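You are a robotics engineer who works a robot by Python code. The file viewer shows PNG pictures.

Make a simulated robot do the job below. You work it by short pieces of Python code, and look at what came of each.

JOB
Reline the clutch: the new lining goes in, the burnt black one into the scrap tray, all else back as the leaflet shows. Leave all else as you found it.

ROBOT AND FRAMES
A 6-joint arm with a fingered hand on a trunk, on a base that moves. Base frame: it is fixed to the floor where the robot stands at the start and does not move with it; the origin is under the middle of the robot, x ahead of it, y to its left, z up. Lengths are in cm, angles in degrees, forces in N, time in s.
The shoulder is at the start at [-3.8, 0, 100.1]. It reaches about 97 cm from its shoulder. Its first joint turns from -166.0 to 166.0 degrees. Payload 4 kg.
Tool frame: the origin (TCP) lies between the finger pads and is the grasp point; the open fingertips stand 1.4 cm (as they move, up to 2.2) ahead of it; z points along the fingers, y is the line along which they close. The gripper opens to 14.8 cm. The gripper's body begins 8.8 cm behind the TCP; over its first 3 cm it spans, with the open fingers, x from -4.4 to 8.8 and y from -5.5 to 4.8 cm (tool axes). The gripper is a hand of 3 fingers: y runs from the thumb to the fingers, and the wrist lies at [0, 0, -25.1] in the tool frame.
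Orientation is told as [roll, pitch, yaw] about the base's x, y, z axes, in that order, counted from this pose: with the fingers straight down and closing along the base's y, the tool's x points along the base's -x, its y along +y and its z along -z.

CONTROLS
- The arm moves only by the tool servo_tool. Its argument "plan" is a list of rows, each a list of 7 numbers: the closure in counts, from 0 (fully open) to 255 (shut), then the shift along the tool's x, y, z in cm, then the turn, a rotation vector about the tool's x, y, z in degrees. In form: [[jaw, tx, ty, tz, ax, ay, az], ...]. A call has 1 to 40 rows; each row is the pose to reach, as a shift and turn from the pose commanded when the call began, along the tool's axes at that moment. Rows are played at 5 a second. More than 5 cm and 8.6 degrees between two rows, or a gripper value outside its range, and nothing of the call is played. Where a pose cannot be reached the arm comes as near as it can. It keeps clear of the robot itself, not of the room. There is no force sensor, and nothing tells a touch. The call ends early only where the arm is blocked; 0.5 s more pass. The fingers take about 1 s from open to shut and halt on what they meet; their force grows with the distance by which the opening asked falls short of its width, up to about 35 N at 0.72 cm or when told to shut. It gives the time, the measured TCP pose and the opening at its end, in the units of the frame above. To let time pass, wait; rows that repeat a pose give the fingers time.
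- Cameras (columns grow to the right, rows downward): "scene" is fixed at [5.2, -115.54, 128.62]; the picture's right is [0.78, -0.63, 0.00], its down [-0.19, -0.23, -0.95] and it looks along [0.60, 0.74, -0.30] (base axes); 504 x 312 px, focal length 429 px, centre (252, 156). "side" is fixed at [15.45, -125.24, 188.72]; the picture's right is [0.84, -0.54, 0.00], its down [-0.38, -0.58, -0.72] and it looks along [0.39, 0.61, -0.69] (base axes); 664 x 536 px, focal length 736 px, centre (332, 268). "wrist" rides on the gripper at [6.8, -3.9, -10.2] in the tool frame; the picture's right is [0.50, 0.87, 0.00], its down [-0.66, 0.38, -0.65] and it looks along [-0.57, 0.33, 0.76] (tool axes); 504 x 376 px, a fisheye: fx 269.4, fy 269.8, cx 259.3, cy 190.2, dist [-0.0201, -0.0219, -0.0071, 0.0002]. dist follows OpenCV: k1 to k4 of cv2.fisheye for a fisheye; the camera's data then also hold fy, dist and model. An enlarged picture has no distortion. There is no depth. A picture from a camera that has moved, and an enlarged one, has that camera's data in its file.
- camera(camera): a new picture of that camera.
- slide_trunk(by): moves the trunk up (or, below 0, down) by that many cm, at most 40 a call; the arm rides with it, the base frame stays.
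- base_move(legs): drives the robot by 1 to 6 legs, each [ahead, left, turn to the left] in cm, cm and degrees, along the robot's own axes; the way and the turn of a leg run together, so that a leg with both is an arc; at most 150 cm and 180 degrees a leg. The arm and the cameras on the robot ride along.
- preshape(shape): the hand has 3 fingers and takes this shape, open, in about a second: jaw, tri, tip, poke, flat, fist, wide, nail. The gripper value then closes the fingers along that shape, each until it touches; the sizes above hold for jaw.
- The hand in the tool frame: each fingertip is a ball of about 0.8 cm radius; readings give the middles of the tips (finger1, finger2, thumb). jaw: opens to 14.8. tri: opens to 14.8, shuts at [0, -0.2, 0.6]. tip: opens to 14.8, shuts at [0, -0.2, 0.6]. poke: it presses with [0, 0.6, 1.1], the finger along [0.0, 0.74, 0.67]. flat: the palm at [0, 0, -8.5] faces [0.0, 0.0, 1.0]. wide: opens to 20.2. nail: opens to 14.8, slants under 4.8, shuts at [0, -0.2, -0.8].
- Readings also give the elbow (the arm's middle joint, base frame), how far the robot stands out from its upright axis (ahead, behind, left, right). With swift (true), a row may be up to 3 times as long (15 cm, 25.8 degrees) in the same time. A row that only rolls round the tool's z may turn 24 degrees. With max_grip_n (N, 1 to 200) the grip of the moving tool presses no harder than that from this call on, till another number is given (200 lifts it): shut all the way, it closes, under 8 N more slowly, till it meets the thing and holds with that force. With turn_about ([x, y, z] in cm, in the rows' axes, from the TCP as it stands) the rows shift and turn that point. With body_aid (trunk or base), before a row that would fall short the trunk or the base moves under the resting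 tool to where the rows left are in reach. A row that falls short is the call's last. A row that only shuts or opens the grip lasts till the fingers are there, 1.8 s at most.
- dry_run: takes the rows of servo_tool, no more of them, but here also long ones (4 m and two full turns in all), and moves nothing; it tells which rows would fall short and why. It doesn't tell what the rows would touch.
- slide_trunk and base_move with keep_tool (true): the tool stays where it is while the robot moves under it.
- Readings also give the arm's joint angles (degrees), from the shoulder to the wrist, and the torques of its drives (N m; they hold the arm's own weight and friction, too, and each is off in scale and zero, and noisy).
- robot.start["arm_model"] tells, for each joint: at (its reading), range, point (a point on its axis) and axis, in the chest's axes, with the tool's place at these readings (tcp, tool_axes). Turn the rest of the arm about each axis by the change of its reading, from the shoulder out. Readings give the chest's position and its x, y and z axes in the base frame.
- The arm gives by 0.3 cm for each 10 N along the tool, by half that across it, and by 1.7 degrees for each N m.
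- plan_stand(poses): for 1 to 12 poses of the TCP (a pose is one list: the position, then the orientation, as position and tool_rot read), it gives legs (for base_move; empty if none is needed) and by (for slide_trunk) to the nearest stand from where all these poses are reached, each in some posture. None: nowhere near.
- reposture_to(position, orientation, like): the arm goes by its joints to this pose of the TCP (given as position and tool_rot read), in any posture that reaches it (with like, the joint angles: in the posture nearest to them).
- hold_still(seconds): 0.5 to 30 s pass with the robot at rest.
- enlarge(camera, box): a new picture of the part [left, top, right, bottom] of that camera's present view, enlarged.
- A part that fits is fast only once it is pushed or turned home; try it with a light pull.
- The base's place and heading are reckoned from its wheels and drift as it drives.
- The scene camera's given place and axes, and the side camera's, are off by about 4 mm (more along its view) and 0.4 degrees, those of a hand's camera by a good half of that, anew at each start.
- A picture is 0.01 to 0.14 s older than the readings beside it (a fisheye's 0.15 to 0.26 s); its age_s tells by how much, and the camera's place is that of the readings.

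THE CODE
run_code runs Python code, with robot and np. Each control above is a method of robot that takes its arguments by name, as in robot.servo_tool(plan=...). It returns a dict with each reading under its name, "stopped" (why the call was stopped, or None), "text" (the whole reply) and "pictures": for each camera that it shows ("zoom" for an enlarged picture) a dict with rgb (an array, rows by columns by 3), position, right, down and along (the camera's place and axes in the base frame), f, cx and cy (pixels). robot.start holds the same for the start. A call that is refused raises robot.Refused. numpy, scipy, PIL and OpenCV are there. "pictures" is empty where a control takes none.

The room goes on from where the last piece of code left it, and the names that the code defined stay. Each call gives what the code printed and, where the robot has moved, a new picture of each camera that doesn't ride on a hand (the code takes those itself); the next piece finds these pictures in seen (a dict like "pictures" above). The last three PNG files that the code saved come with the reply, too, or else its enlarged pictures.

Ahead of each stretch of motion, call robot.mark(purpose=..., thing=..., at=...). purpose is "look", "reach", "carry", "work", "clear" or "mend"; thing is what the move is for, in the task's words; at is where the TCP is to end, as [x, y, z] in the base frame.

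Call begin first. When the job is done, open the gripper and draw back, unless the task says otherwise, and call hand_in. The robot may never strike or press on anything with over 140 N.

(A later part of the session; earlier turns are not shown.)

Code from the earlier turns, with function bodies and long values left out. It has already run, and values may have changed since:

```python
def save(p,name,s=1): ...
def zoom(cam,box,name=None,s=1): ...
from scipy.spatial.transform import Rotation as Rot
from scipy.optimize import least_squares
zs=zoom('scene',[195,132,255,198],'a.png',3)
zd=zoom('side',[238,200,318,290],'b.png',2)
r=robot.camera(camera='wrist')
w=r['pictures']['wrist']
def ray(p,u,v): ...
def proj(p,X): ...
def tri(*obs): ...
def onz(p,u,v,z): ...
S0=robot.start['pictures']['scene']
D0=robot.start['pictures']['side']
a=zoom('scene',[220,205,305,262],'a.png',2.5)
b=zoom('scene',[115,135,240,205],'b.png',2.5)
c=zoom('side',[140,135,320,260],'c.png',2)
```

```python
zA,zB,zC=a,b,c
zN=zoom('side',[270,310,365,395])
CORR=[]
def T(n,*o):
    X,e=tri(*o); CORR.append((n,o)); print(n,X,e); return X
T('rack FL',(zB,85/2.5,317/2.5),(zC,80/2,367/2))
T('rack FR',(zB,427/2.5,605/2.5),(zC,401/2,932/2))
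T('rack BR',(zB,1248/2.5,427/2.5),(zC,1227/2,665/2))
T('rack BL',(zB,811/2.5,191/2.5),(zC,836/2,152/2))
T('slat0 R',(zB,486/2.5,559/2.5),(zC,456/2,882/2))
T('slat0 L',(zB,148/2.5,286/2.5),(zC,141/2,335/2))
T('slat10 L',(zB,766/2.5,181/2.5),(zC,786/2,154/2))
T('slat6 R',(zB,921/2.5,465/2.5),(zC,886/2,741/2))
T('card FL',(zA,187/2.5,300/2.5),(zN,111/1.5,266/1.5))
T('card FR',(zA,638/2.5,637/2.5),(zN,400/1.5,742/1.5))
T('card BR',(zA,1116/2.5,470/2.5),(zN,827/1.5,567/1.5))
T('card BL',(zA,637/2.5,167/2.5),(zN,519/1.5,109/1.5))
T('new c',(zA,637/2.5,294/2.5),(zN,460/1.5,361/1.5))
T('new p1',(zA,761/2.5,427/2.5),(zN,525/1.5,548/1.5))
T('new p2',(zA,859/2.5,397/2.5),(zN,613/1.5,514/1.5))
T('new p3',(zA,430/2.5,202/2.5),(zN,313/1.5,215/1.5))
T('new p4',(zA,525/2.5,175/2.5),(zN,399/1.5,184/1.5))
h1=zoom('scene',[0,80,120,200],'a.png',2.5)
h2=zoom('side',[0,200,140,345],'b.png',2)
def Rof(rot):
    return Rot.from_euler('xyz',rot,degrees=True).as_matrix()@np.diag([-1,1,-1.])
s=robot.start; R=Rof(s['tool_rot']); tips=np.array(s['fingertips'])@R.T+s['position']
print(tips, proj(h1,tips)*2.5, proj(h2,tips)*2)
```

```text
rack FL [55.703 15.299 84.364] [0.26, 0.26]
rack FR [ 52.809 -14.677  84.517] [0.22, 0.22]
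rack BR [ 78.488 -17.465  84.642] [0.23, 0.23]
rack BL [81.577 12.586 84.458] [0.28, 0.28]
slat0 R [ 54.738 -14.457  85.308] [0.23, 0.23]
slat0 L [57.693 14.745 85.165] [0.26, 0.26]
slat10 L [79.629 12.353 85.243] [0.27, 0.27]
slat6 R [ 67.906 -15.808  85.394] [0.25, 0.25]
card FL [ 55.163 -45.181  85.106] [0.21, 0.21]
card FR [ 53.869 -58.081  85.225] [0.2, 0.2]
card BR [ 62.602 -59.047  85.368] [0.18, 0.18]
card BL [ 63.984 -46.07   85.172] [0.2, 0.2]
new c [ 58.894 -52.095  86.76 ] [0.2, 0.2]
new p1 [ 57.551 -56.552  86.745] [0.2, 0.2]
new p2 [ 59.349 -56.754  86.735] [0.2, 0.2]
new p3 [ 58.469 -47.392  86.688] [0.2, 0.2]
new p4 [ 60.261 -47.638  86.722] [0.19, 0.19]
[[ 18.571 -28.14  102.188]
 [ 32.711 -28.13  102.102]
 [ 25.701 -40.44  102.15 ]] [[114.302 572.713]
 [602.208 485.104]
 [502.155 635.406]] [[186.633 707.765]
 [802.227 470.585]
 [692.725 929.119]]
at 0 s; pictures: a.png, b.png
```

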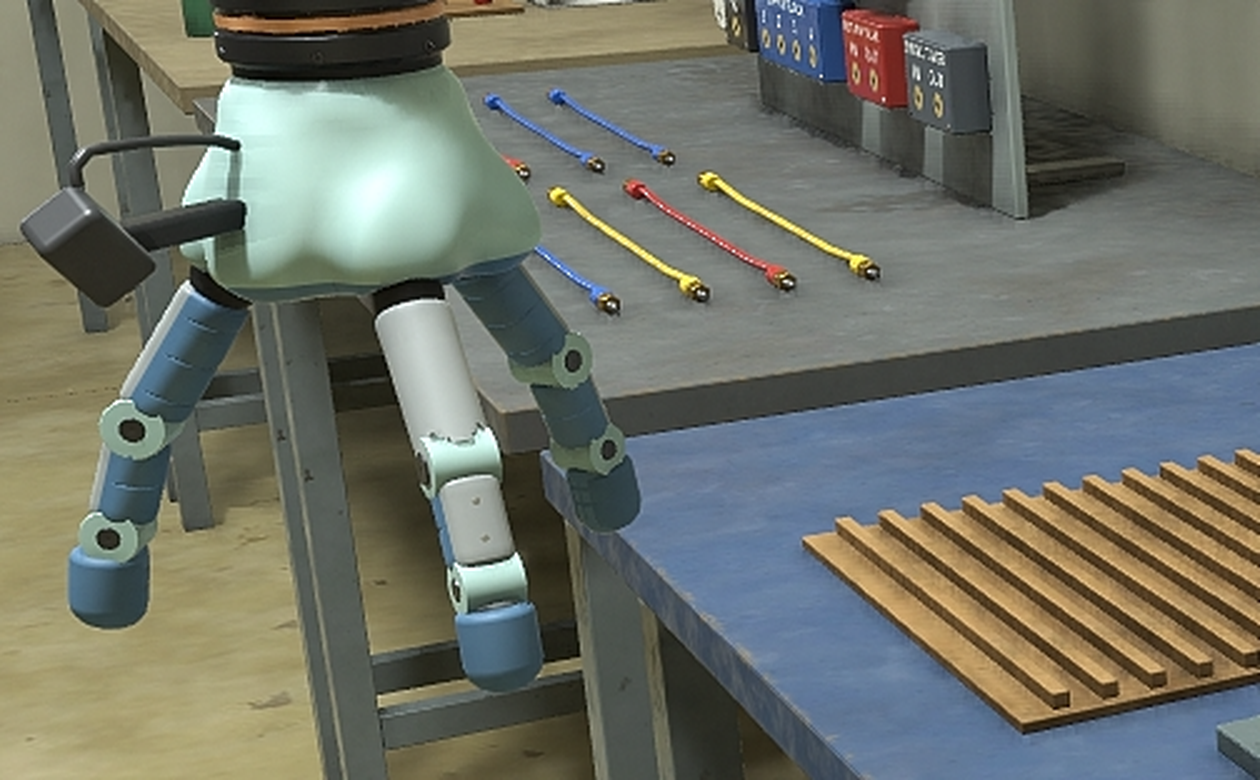

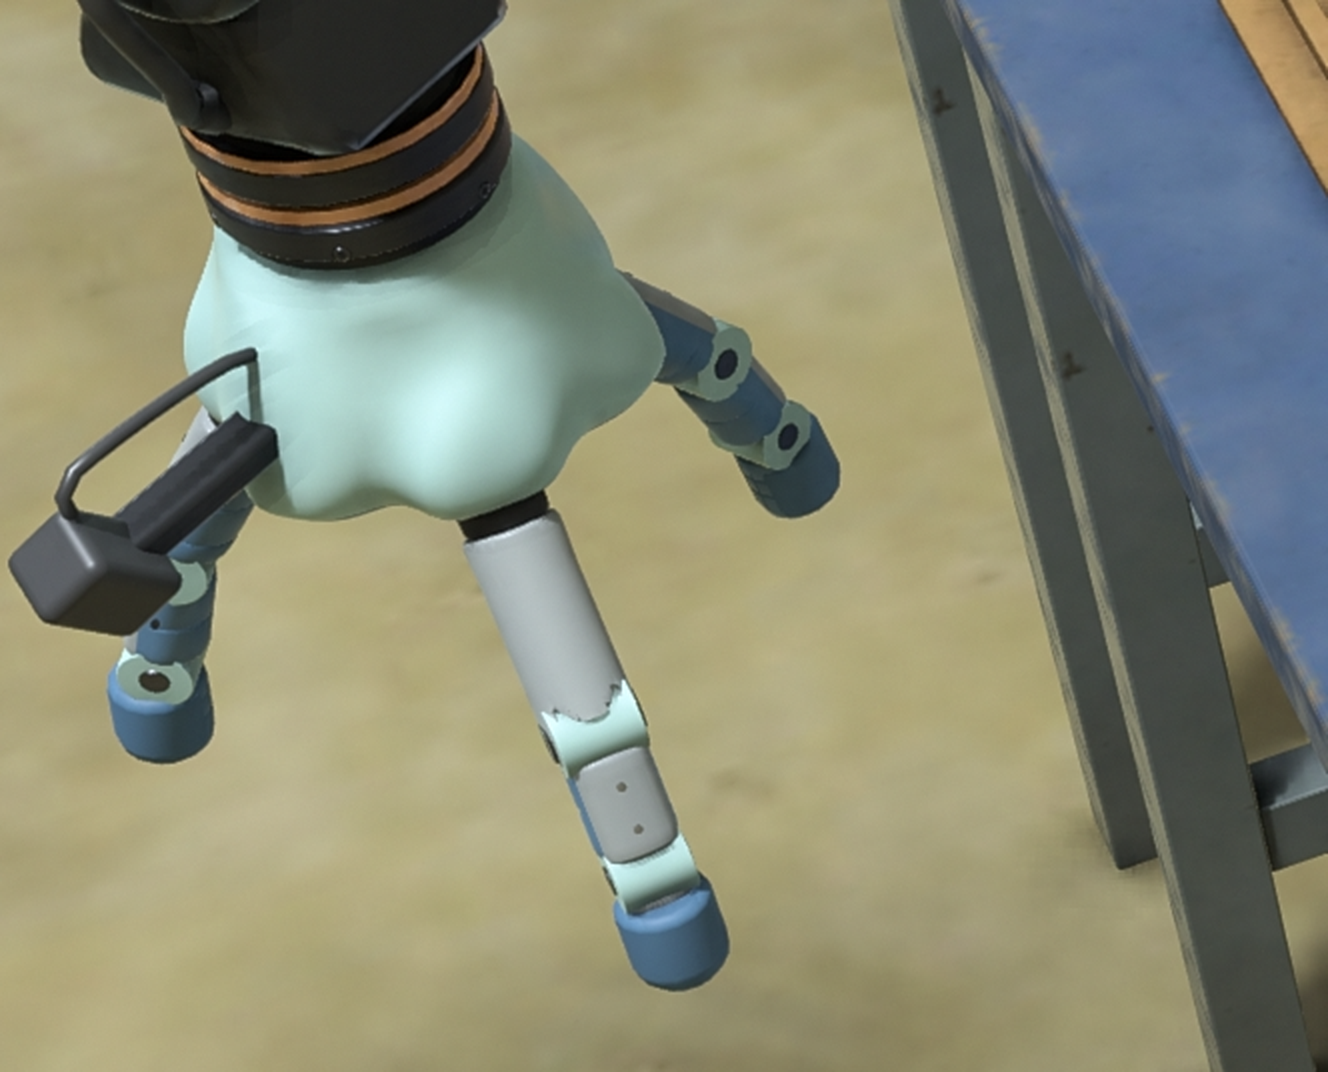

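```python
zt=84.1
for uv in [(97,130),(210,385),(296,535),(338,68)]: print('edge',onz(D0,*uv,zt))
for uv in [(391,438),(455,404),(521,483),(455,527)]: print('tray',onz(D0,*uv,88.0))
for uv in [(384,276),(526,427),(607,379)]: print('leaf',onz(D0,*uv,zt))
print('leaf top',tri((S0,349,91),(D0,458,145)))
a=zoom('side',[0,300,260,536],'a.png',1.5)
b=zoom('scene',[60,140,300,312],'b.png',2)
c=zoom('side',[370,390,540,536],'c.png',1.5)
poses=[[64.2,-30.2,110,0,0,0],[64.2,-30.2,88,0,0,0],[58.9,-52,87,0,0,0],[58,8,87,0,0,0],[74,5,87,0,0,0],[63,-82,90,0,0,0]]
print(robot.plan_stand(poses=poses)['text'])
print(robot.plan_stand(poses=poses[:5])['text'])
```

```text
edge [51.494 40.875 84.1  ]
edge [ 40.208 -47.279  84.1  ]
edge [ 38.765 -79.203  84.1  ]
edge [120.281  34.151  84.1  ]
tray [ 58.869 -75.224  88.   ]
tray [ 71.628 -75.672  88.   ]
tray [ 70.724 -92.288  88.   ]
tray [ 57.813 -92.324  88.   ]
leaf [ 81.879 -41.662  84.1  ]
leaf [ 80.793 -83.796  84.1  ]
leaf [ 99.865 -84.19   84.1  ]
leaf top (array([ 96.353, -42.826, 111.036]), [0.17, 0.17])
legs: [[37.5, -37.5, 0.0]]
by: 0.0
legs: [[30.0, -7.5, 0.0]]
by: 0.0
at 0 s; pictures: scene, side, a.png, b.png, c.png
```

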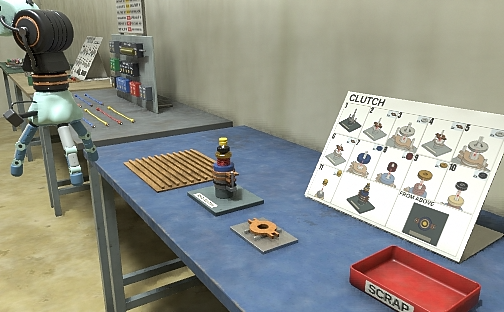

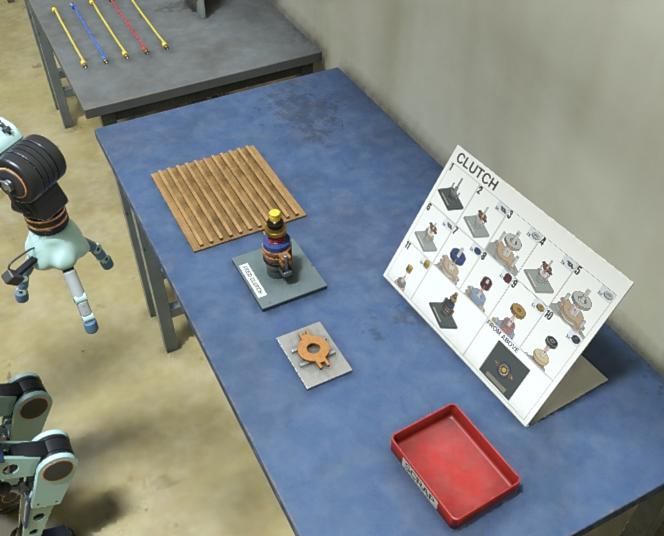

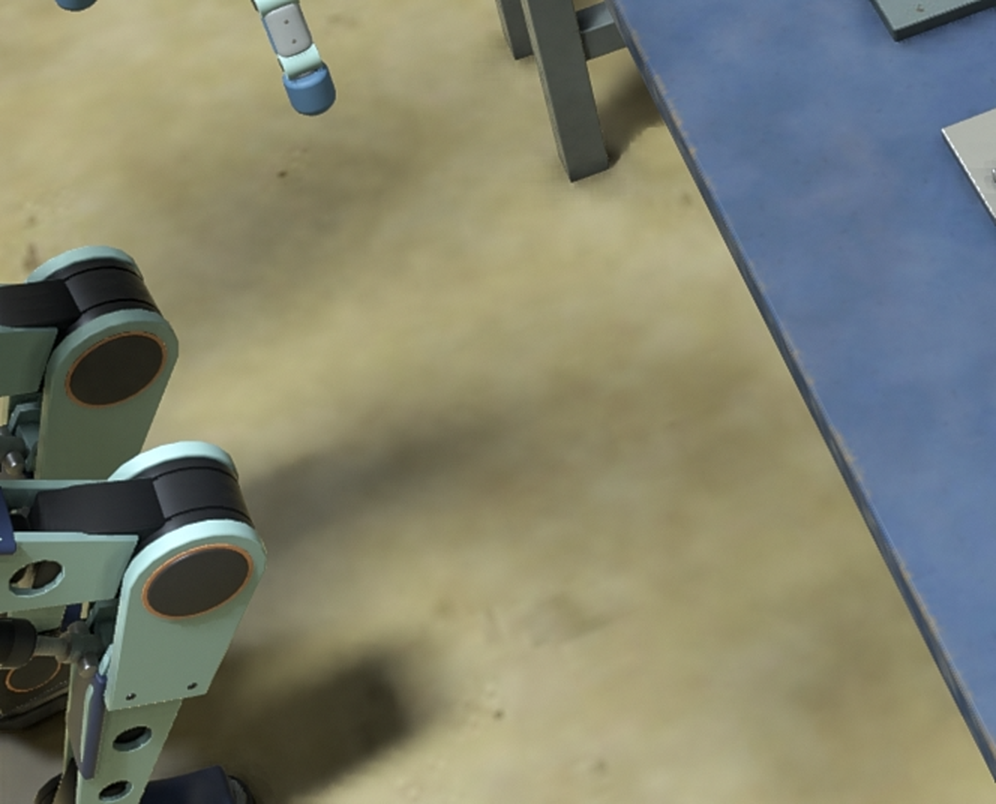

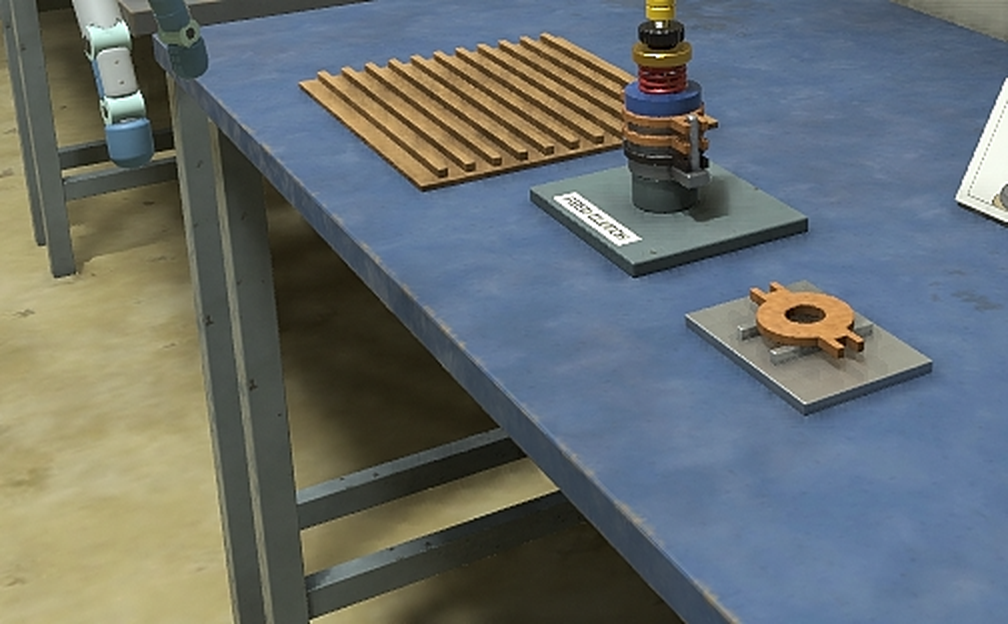

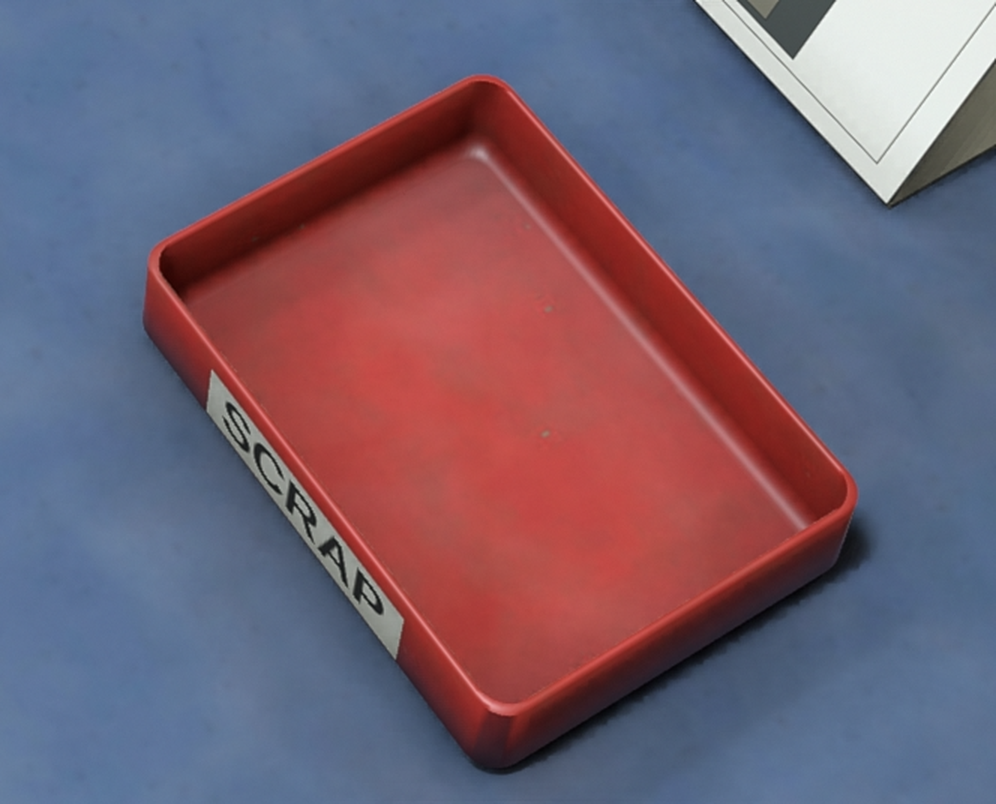

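```python
ST=dict(robot.start)
CMD={'p':np.array(ST['position'],float),'R':Rof(ST['tool_rot'])}
def Rz(yaw): return Rof([0,0,yaw])
def rowto(p,R,jaw,p0=None,R0=None):
    p0=CMD['p'] if p0 is None else p0; R0=CMD['R'] if R0 is None else R0
    return [float(jaw)]+list(map(float,R0.T@(np.asarray(p)-p0)))+list(map(float,Rot.from_matrix(R0.T@R).as_rotvec(degrees=True)))
for p in [(45,0,87),(50,0,87),(55,0,87),(60,0,87),(65,0,87),(50,0,108),(55,0,108),(40,-40,87),(45,-45,87)]:
    r=robot.dry_run(plan=[rowto(p,Rz(0),0)])
    print(p,r['text'][:400].replace('\n',' | '))
```

```text
(45, 0, 87) every row is in reach | fingertips at the last pose, as now bent (base frame): [[37.8, 4.2, 86.3], [52.0, 4.2, 86.2], [44.9, -8.1, 86.2]]
(50, 0, 87) every row is in reach | fingertips at the last pose, as now bent (base frame): [[42.8, 4.2, 86.2], [57.0, 4.2, 86.2], [49.9, -8.1, 86.2]]
(55, 0, 87) every row is in reach | fingertips at the last pose, as now bent (base frame): [[47.8, 4.2, 86.2], [62.0, 4.2, 86.2], [54.9, -8.1, 86.2]]
(60, 0, 87) every row is in reach | fingertips at the last pose, as now bent (base frame): [[52.8, 4.2, 86.2], [67.0, 4.2, 86.2], [59.9, -8.1, 86.2]]
(65, 0, 87) every row is in reach | fingertips at the last pose, as now bent (base frame): [[57.8, 4.2, 86.2], [72.0, 4.2, 86.2], [64.9, -8.1, 86.2]]
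(50, 0, 108) every row is in reach | fingertips at the last pose, as now bent (base frame): [[42.8, 4.2, 107.2], [57.0, 4.2, 107.2], [49.9, -8.1, 107.2]]
(55, 0, 108) every row is in reach | fingertips at the last pose, as now bent (base frame): [[47.8, 4.2, 107.2], [62.0, 4.2, 107.2], [54.9, -8.1, 107.2]]
(40, -40, 87) every row is in reach | fingertips at the last pose, as now bent (base frame): [[32.8, -35.8, 86.3], [47.0, -35.8, 86.2], [39.9, -48.1, 86.3]]
(45, -45, 87) every row is in reach | fingertips at the last pose, as now bent (base frame): [[37.8, -40.8, 86.3], [52.0, -40.8, 86.2], [44.9, -53.1, 86.3]]
at 0 s; pictures: scene, side
```

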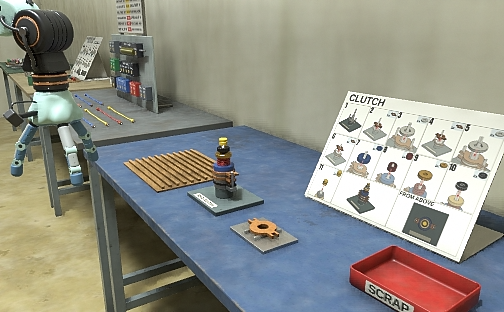

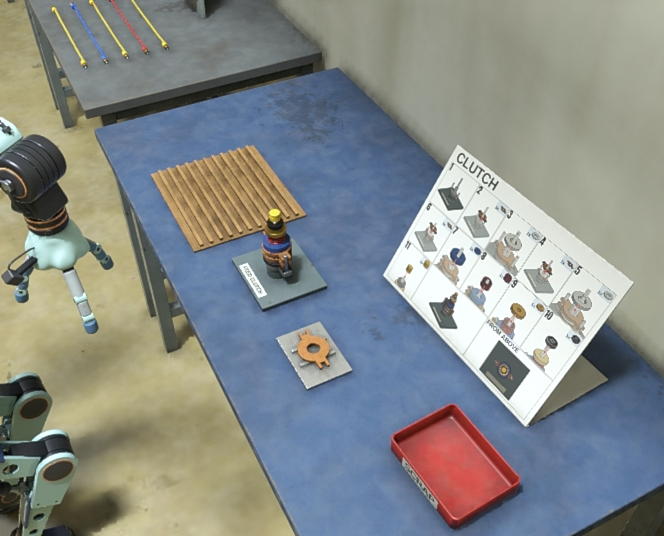

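```python
AM=robot.start['arm_model']
JI=[0,1,3,4,5,6]
def fk(q,chp,cha):
    Tm=np.eye(4)
    for i in JI:
        ax=np.array(AM['axis'][i]); ax=ax/np.linalg.norm(ax); pt=np.array(AM['point'][i])
        Rr=Rot.from_rotvec(ax*np.radians(q[i]-AM['at'][i])).as_matrix()
        M=np.eye(4); M[:3,:3]=Rr; M[:3,3]=pt-Rr@pt
        Tm=Tm@M
    p=Tm[:3,:3]@np.array(AM['tcp'])+Tm[:3,3]; R=Tm[:3,:3]@np.array(AM['tool_axes']).T
    C=np.array(cha).T
    return C@p+chp, C@R
def ik(p,R,chp,cha,q0):
    def f(x):
        q=np.zeros(7); q[JI]=x; pp,RR=fk(q,chp,cha)
        return np.r_[pp-p,Rot.from_matrix(RR@R.T).as_rotvec()*30]
    s=least_squares(f,np.array(q0)[JI]); q=np.zeros(7); q[JI]=s.x
    return q,round(float(np.linalg.norm(s.fun)),2)
chp0=np.array(ST['chest position']); cha0=ST['chest axes']; q0=ST['joint angles']
print(fk(q0,chp0,cha0))
for base in [(15,-30),(20,-33),(24,-35)]:
    print(base)
    chp=chp0+[base[0],base[1],0]
    for p in [[64.2,-30.2,108],[64.2,-30.2,88],[58.9,-52,87],[58,8,87],[72,5,87],[72,-8,87],[64,-81,90]]:
        print(p,*ik(np.array(p),Rz(0),chp,cha0,[10,30,0,70,0,70,-180]))
```

```text
(array([ 25.555, -32.244, 102.664]), array([[-1.   , -0.001,  0.   ],
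       [-0.001,  1.   , -0.001],
       [-0.   , -0.001, -1.   ]]))
(15, -30)
[64.2, -30.2, 108] [  0.094  11.949   0.     72.945   0.014  83.8   -90.095] 0.0
[64.2, -30.2, 88] [  0.087  20.064   0.     94.257   0.016  54.373 -90.096] 0.0
[58.9, -52, 87] [  26.188   21.222    0.      96.037    6.235   52.734 -119.533] 0.0
[58, 8, 87] [-41.168  33.988   0.     75.626  -8.4    62.084 -45.435] 0.0
[72, 5, 87] [-31.496  55.071   0.     32.402  -5.927  82.891 -58.268] 0.0
[72, -8, 87] [-21.104  39.585   0.     61.293  -4.351  68.612 -67.683] 0.0
[64, -81, 90] [  46.161   64.535    0.      12.09     8.197   93.126 -134.821] 1.9
(20, -33)
[64.2, -30.2, 108] [ -4.116   3.834   0.     84.805  -0.822  80.085 -85.824] 0.0
[64.2, -30.2, 88] [ -3.755  13.709   0.    105.162  -0.967  49.85  -85.696] 0.0
[58.9, -52, 87] [  25.497   13.831    0.     108.646    6.568   47.482 -119.515] 0.0
[58, 8, 87] [-46.743  32.072   0.     80.557  -9.5    59.914 -39.024] 0.0
[72, 5, 87] [-36.026  47.192   0.     49.071  -6.87   74.658 -52.683] 0.0
[72, -8, 87] [-25.607  33.724   0.     73.105  -5.457  63.057 -62.352] 0.0
[64, -81, 90] [  47.423   47.787    0.      45.694    8.453   78.933 -138.499] 0.0
(24, -35)
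[64.2, -30.2, 108] [ -7.637  -2.059   0.     92.746  -1.53   78.109 -82.196] 0.0
[64.2, -30.2, 88] [ -6.908   8.99    0.    112.947  -1.857  46.852 -81.957] 0.0
[58.9, -52, 87] [  25.327    8.365    0.     117.52     6.917   44.081 -119.879] 0.0
[58, 8, 87] [-51.119  30.802   0.     84.054 -10.323  58.409 -33.982] 0.0
[72, 5, 87] [-39.6    42.967   0.     58.14   -7.63   70.298 -48.366] 0.0
[72, -8, 87] [-29.217  29.805   0.     80.996  -6.382  59.457 -58.008] 0.0
[64, -81, 90] [  48.867   38.592    0.      63.695    9.009   70.446 -141.35 ] 0.0
at 0 s; pictures: none, as the robot has not moved
```

```python
C0=np.array([64.213,-30.183])
def zfront(p,u,v,r,C=None):
    C=C0 if C is None else C
    o,d=ray(p,u,v); h=np.linalg.norm(d[:2]); D=np.linalg.norm(C-o[:2])-r
    return o[2]+d[2]*D/h
def width(p,u1,u2,z,C=None):
    C=C0 if C is None else C
    return (u2-u1)/p['f']*((np.r_[C,z]-p['position'])@p['along'])
for n,u1,u2,z in [('cap',674,790,100),('nut',643,825,97.5),('wash',618,854,96),('spring',642,835,94.5),('blue',588,890,93),('lin',577,903,92)]:
    print(n,round(width(zs,u1/3,u2/3,z),2))
for n,v,r in [('cap top',116,1.0),('cap bot',193,1.0),('nut top',243,1.6),('knurl bot',290,1.6),('boss bot',308,1.0),('wash top',330,2.1),('wash bot',375,2.1),('spring bot',480,1.6),('blue top',507,2.7),('blue bot',571,2.7),('L3 top',581,2.9),('L3 bot',612,2.9),('S2 bot',647,2.7),('L2 top',656,2.9),('L2 bot',686,2.9),('S1 bot',721,2.7),('L1 top',729,2.9),('L1 bot',760,2.9),('fl bot',817,2.6)]:
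    print(n,round(zfront(zs,738/3,v/3,r),2))
for uv in [(858,20),(870,70),(900,112),(950,155),(1003,180)]:
    o,d=ray(w,uv[0]/2,uv[1]/2)
    print([ (o+d*(z-o[2])/d[2]).round(0) for z in (85,75,65)])
zz=zoom('wrist',[330,0,504,130],'a.png',2)
```

```text
cap 2.05
nut 3.24
wash 4.21
spring 3.46
blue 5.44
lin 5.88
cap top 100.53
cap bot 99.14
nut top 98.4
knurl bot 97.54
boss bot 97.02
wash top 96.96
wash bot 96.13
spring bot 94.02
blue top 93.9
blue bot 92.71
L3 top 92.59
L3 bot 92.01
S2 bot 91.28
L2 top 91.19
L2 bot 90.62
S1 bot 89.89
L1 top 89.81
L1 bot 89.22
fl bot 88.02
[array([  7., -21.,  85.]), array([  3., -16.,  75.]), array([ -1., -10.,  65.])]
[array([  9., -18.,  85.]), array([  6., -12.,  75.]), array([ 2., -6., 65.])]
[array([  9., -15.,  85.]), array([ 6., -7., 75.]), array([ 3.,  0., 65.])]
[array([ 8., -9., 85.]), array([ 4.,  1., 75.]), array([ 0., 10., 65.])]
[array([ 4., -3., 85.]), array([-1.,  9., 75.]), array([-6., 22., 65.])]
at 0 s; pictures: a.png
```

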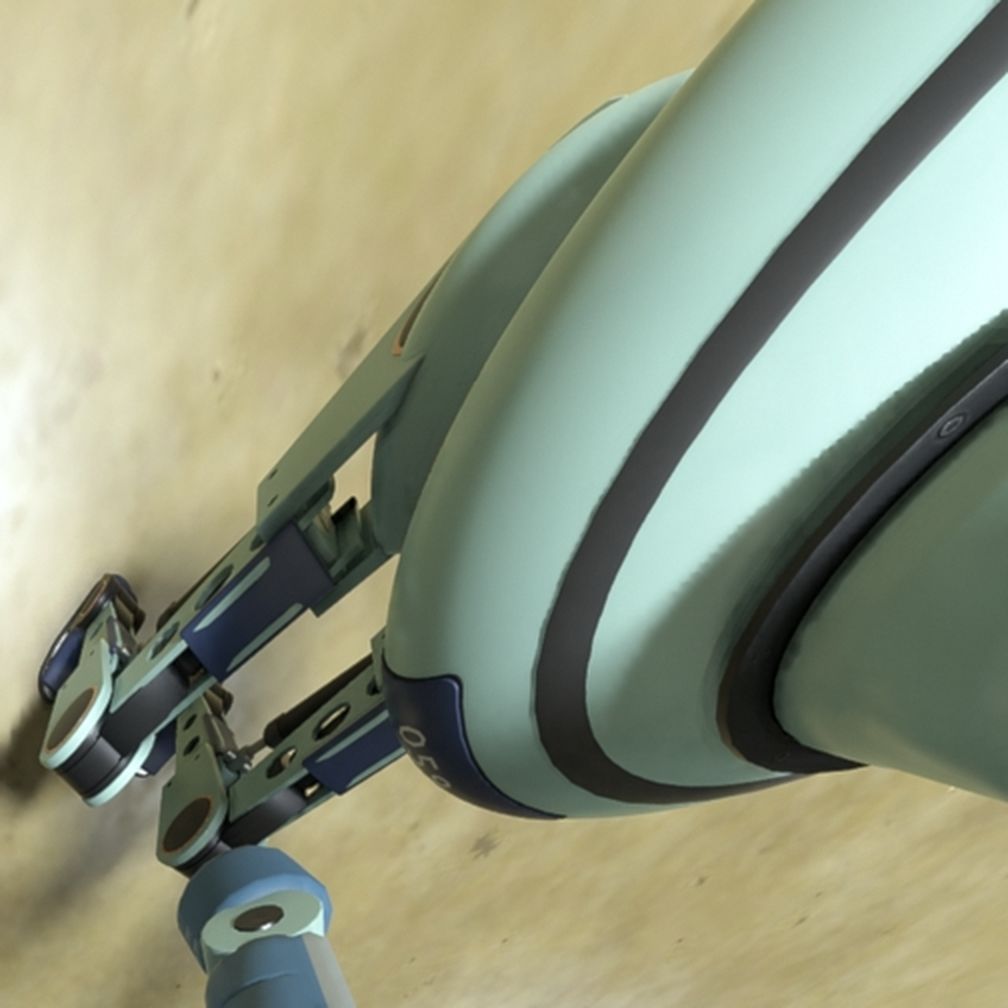

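```python
a=zoom('scene',[5,140,95,196],'a.png',2.5)
b=zoom('side',[5,240,125,340],'b.png',2)
c=zoom('wrist',[200,215,310,310],'c.png',2)
print(proj(a,tips)*2.5,a['f']*2.5/((tips-a['position'])@a['along']))
print(proj(b,tips)*2,b['f']*2/((tips-b['position'])@b['along']))
print(proj(c,tips)*2,c['f']*2/((tips-c['position'])@c['along']))
```

```text
[[ 178.433  391.42 ]
 [1223.946  203.688]
 [1009.547  525.763]] [73.761 66.769 78.497]
[[ 237.694  597.395]
 [1130.293  253.49 ]
 [ 971.517  918.354]] [65.763 62.84  68.405]
[[ 2069.077 -1034.615]
 [  543.66    475.677]
 [ -997.446 -1031.015]] [216.188 121.846 215.202]
at 0 s; pictures: a.png, b.png, c.png
```

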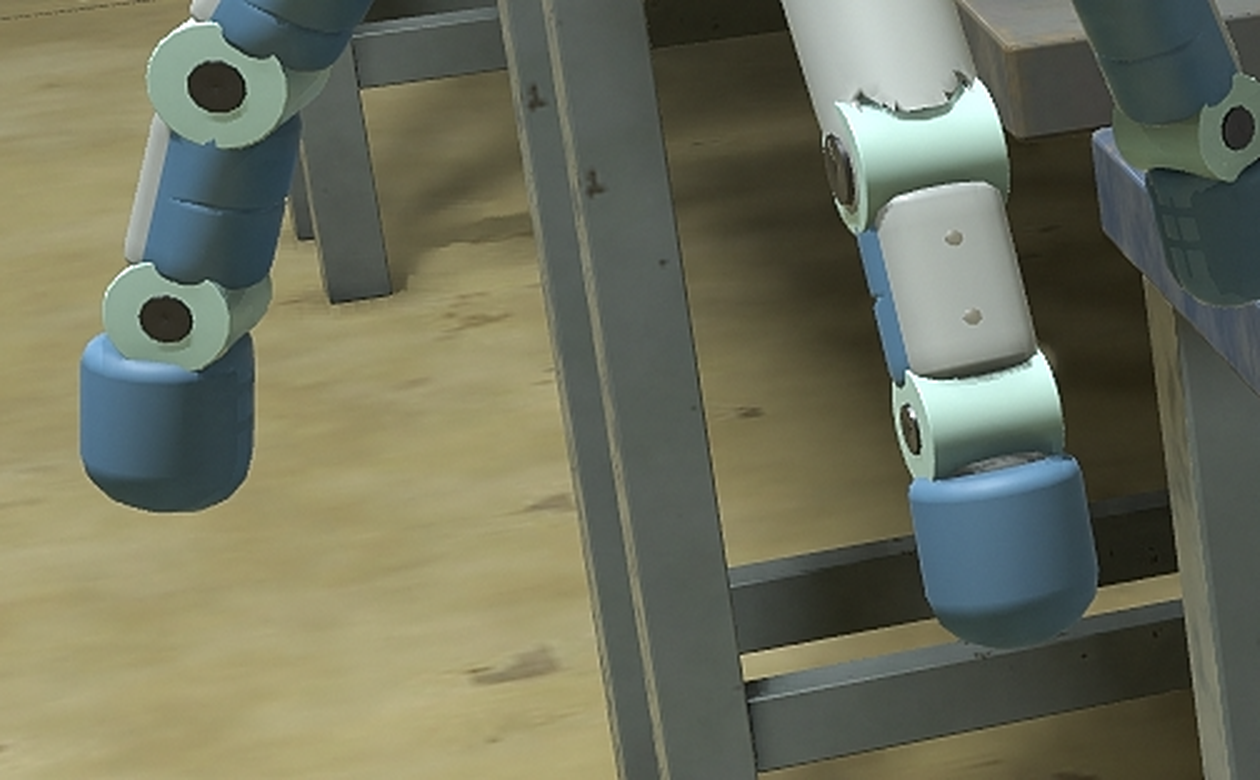

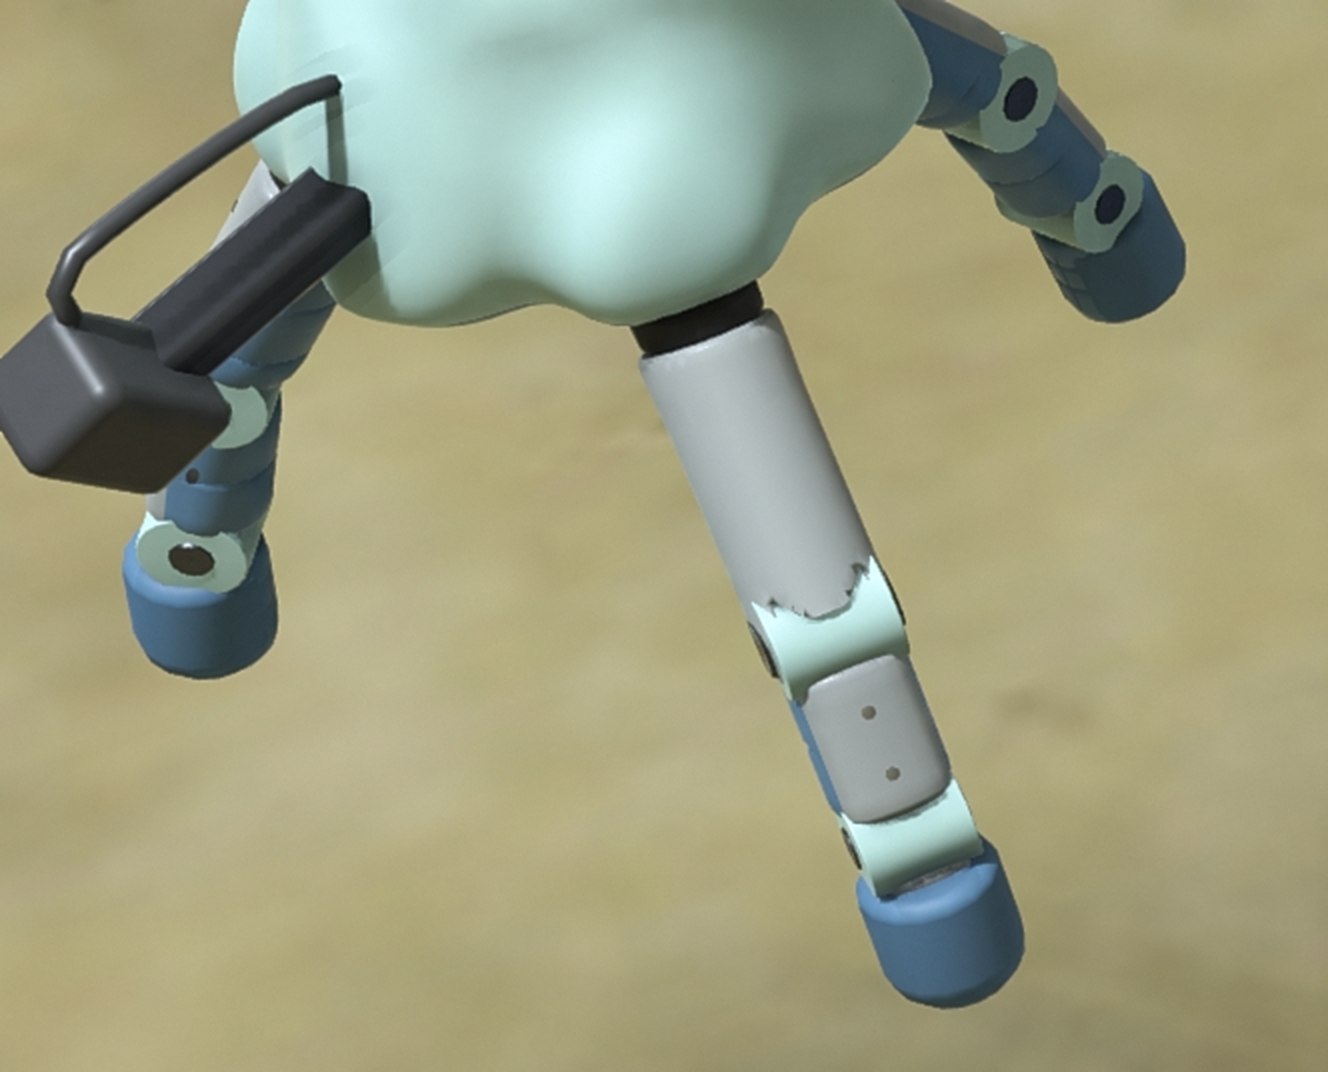

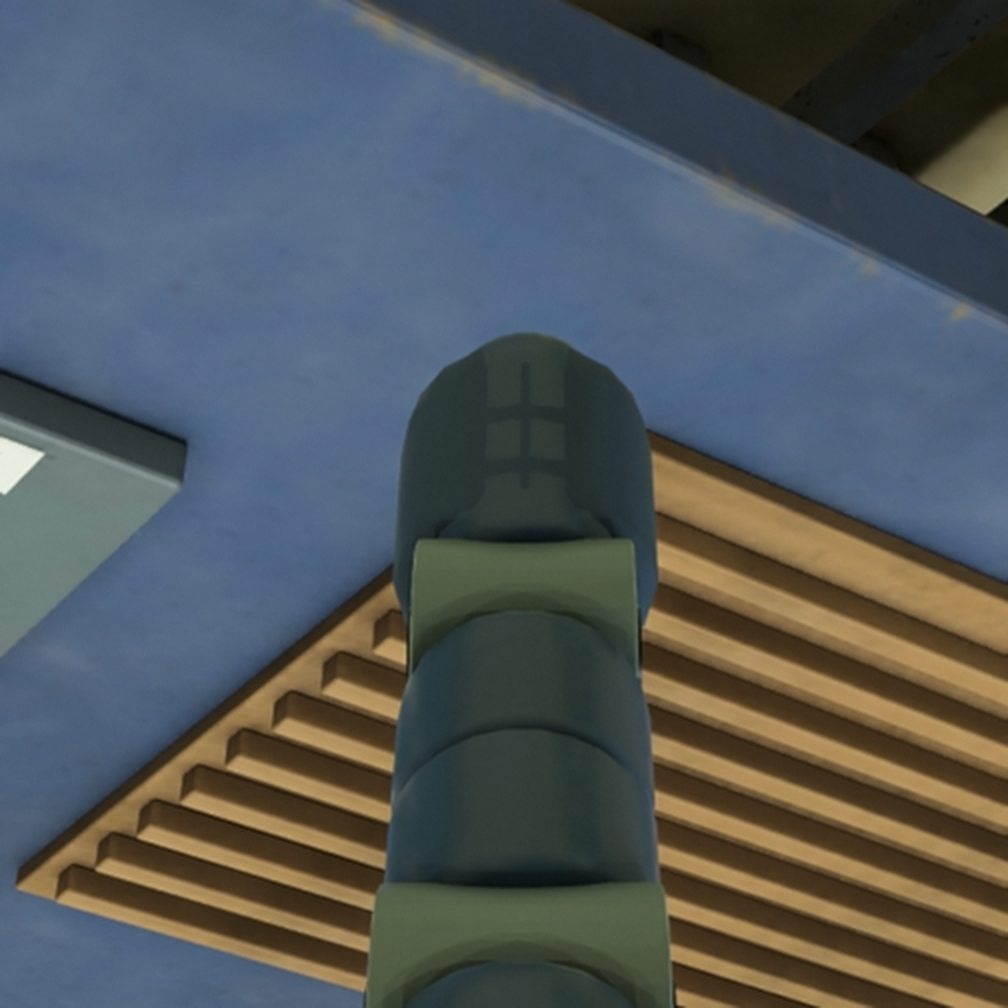

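```python
LOG=[]
def show(r):
    print('t',r['t'],'pos',r['position'],'rot',r['tool_rot'],'open',r['opening'],'stopped',r['stopped'])
    print(' tips',r['fingertips'],'q',r['joint angles'])
    print(' tq',r['joint torques'],'base',r['robot x, y, heading'],'chest',r['chest position'])
robot.mark(purpose='reach',thing='the clutch',at=[46.7,-65.2,102.7])
r=robot.base_move(legs=[[21,-33,0]]); show(r); ST=r; print(r['text'])
```

```text
t 3.8 pos [47.19, -65.56, 102.61] rot [0.0, -0.1, 0.1] open 14.79 stopped None
 tips [[7.1, 4.09, 0.53], [-7.04, 4.1, 0.64], [-0.03, -8.21, 0.58]] q [53.9, 2.2, 0.0, 101.4, 9.7, 69.9, -146.8]
 tq [1.11, -12.65, -0.34, -6.99, 0.05, 0.13, 0.04] base [21.31, -33.26, -0.1] chest [14.84, -33.33, 100.64]
t: 3.8
position: [47.19, -65.56, 102.61]
tool_rot: [0.0, -0.1, 0.1]
opening: 14.79
shape: jaw
fingertips: [[7.1, 4.09, 0.53], [-7.04, 4.1, 0.64], [-0.03, -8.21, 0.58]]
joint angles: [53.9, 2.2, 0.0, 101.4, 9.7, 69.9, -146.8]
joint torques: [1.11, -12.65, -0.34, -6.99, 0.05, 0.13, 0.04]
elbow: [27.96, -37.47, 135.86]
trunk travel left (down, up): [-15.0, 16.7]
robot x, y, heading: [21.31, -33.26, -0.1]
stands out: [33.9, 31.6, 36.8, 41.2]
chest position: [14.84, -33.33, 100.64]
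chest axes: [[0.9806, 0.0022, -0.1962], [-0.0022, 1.0, 0.0002], [0.1962, 0.0003, 0.9806]]
at 4 s; pictures: scene, side
```

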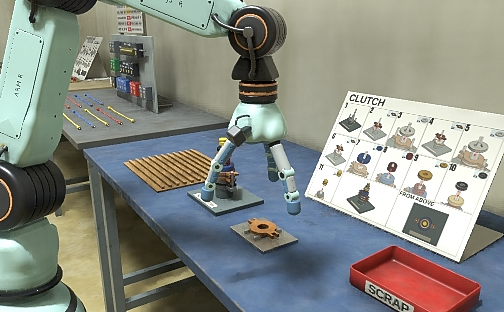

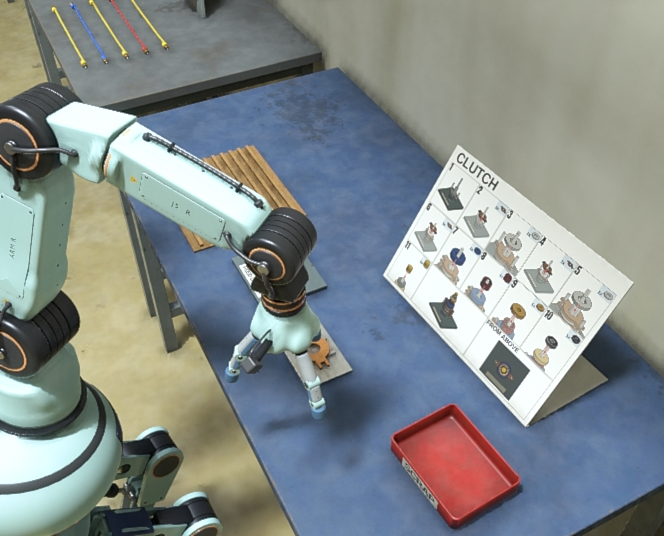

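```python
CMD={'p':np.array(ST['position'],float),'R':Rz(0.0),'yaw':0.0,'jaw':0.0}
CAL=[]
def snap(tag,r=None):
    r2=robot.camera(camera='wrist'); return r2['pictures']['wrist']
W1=snap('w1'); save(W1,'w1.png',2)
Hs1=zoom('scene',[190,120,320,225]); Hd1=zoom('side',[210,320,350,435]); ST1=ST
def cnt(op): return float(np.clip(255*(1-op/14.8),0,255))
def play(P,Y,J,**kw):
    """absolute poses -> rows"""
    global ST
    out=None
    for i in range(0,len(P),40):
        rows=[rowto(p,Rz(y),j) for p,y,j in zip(P[i:i+40],Y[i:i+40],J[i:i+40])]
        out=robot.servo_tool(plan=rows,**kw)
        k=min(i+40,len(P))-1
        CMD.update(p=np.array(P[k],float),R=Rz(Y[k]),yaw=float(Y[k]),jaw=float(J[k]))
        ST=out; LOG.append((CMD['p'].copy(),CMD['yaw'],CMD['jaw'],{k:v for k,v in out.items() if k not in('pictures',)}))
        if out['stopped']: print('STOPPED',out['stopped']); break
    return out
def gen(wps,vmax=3.5,wmax=7.5,acc=0.9,blend=2.5,v0=0.5,vend=0.3):
    """wps: list of (pos,yaw,jaw[,speed limit cm/row]); blended corners, eased speed"""
    K=[np.r_[CMD['p'],CMD['yaw'],CMD['jaw']]]; V=[]
    for w_ in wps:
        prev=K[-1]
        K.append(np.r_[w_[0],prev[3] if w_[1] is None else w_[1],prev[4] if w_[2] is None else w_[2]]); V.append(w_[3] if len(w_)>3 else vmax)
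    K=np.array(K,float)
    def L(a,b): return max(np.linalg.norm(a[:3]-b[:3]),abs(a[3]-b[3])*vmax/wmax,1e-6)
    pts=[K[0]]; vl=[V[0]]
    def line(a,b,v):
        n=max(2,int(L(a,b)/0.03))
        for t in np.linspace(0,1,n+1)[1:]: pts.append(a+(b-a)*t); vl.append(v)
    cur=K[0]
    for i in range(1,len(K)):
        if i<len(K)-1:
            l0,l1=L(K[i-1],K[i]),L(K[i],K[i+1])
            d0=K[i,:3]-K[i-1,:3]; d1=K[i+1,:3]-K[i,:3]
            straight=d0@d1>0.995*np.linalg.norm(d0)*np.linalg.norm(d1)
            b=0 if straight else min(blend,0.49*l0,0.49*l1)
            A=K[i]+(K[i-1]-K[i])*b/l0; B=K[i]+(K[i+1]-K[i])*b/l1
            line(cur,A,V[i-1])
            if b>0:
                for t in np.linspace(0,1,80)[1:]:
                    pts.append((1-t)**2*A+2*t*(1-t)*K[i]+t*t*B); vl.append(min(max(V[i-1],V[i]),max(0.6,0.7*b)))
            cur=B
        else: line(cur,K[i],V[i-1])
    pts=np.array(pts); ds=np.array([L(a,b) for a,b in zip(pts[:-1],pts[1:])]); v=np.array(vl,float)
    v[0]=min(v[0],v0); v[-1]=min(v[-1],vend)
    for i in range(1,len(v)): v[i]=min(v[i],np.sqrt(v[i-1]**2+2*acc*ds[i-1]))
    for i in range(len(v)-2,-1,-1): v[i]=min(v[i],np.sqrt(v[i+1]**2+2*acc*ds[i]))
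    t=np.r_[0,np.cumsum(ds/(0.5*(v[1:]+v[:-1])))]
    n=max(1,int(np.ceil(t[-1]))); tt=np.linspace(0,t[-1],n+1)[1:]
    Q=np.array([np.interp(tt,t,pts[:,k]) for k in range(5)]).T
    return Q[:,:3],Q[:,3],np.clip(Q[:,4],0,255)
def go(wps,grip=None,quiet=False,**kw):
    P,Y,J=gen(wps,**kw)
    r=play(P,Y,J,**({} if grip is None else {'max_grip_n':grip}))
    if not quiet: print('rows',len(P),'cmd',CMD['p'],CMD['yaw'],CMD['jaw']); show(r)
    return r
Y0=-95.8
robot.mark(purpose='reach',thing='yellow cap',at=[64.2,-30.2,105])
r=go([((55,-48,107),-50,cnt(11)),((64.2,-30.2,105),Y0,cnt(6))],blend=9)
W2=snap('w2'); save(W2,'a.png',2)
Hs2=zoom('scene',[180,95,270,175],'b.png',3); Hd2=zoom('side',[225,140,325,260],'c.png',2); ST2=ST
```

```text
rows 16 cmd [ 64.2 -30.2 105. ] -95.8 151.62162162162164
t 7.3 pos [64.15, -30.06, 104.97] rot [-0.1, 0.0, -95.7] open 5.94 stopped None
 tips [[3.22, 1.92, 0.54], [-3.33, 1.88, 0.6], [-0.1, -3.82, 0.64]] q [-4.7, 1.9, 0.0, 92.4, -0.9, 74.6, 10.7]
 tq [-0.77, -13.84, -0.2, -7.69, 0.13, 0.04, 0.02] base [21.33, -33.28, -0.1] chest [14.85, -33.33, 100.64]
at 7 s; pictures: scene, side, a.png, b.png, c.png
```

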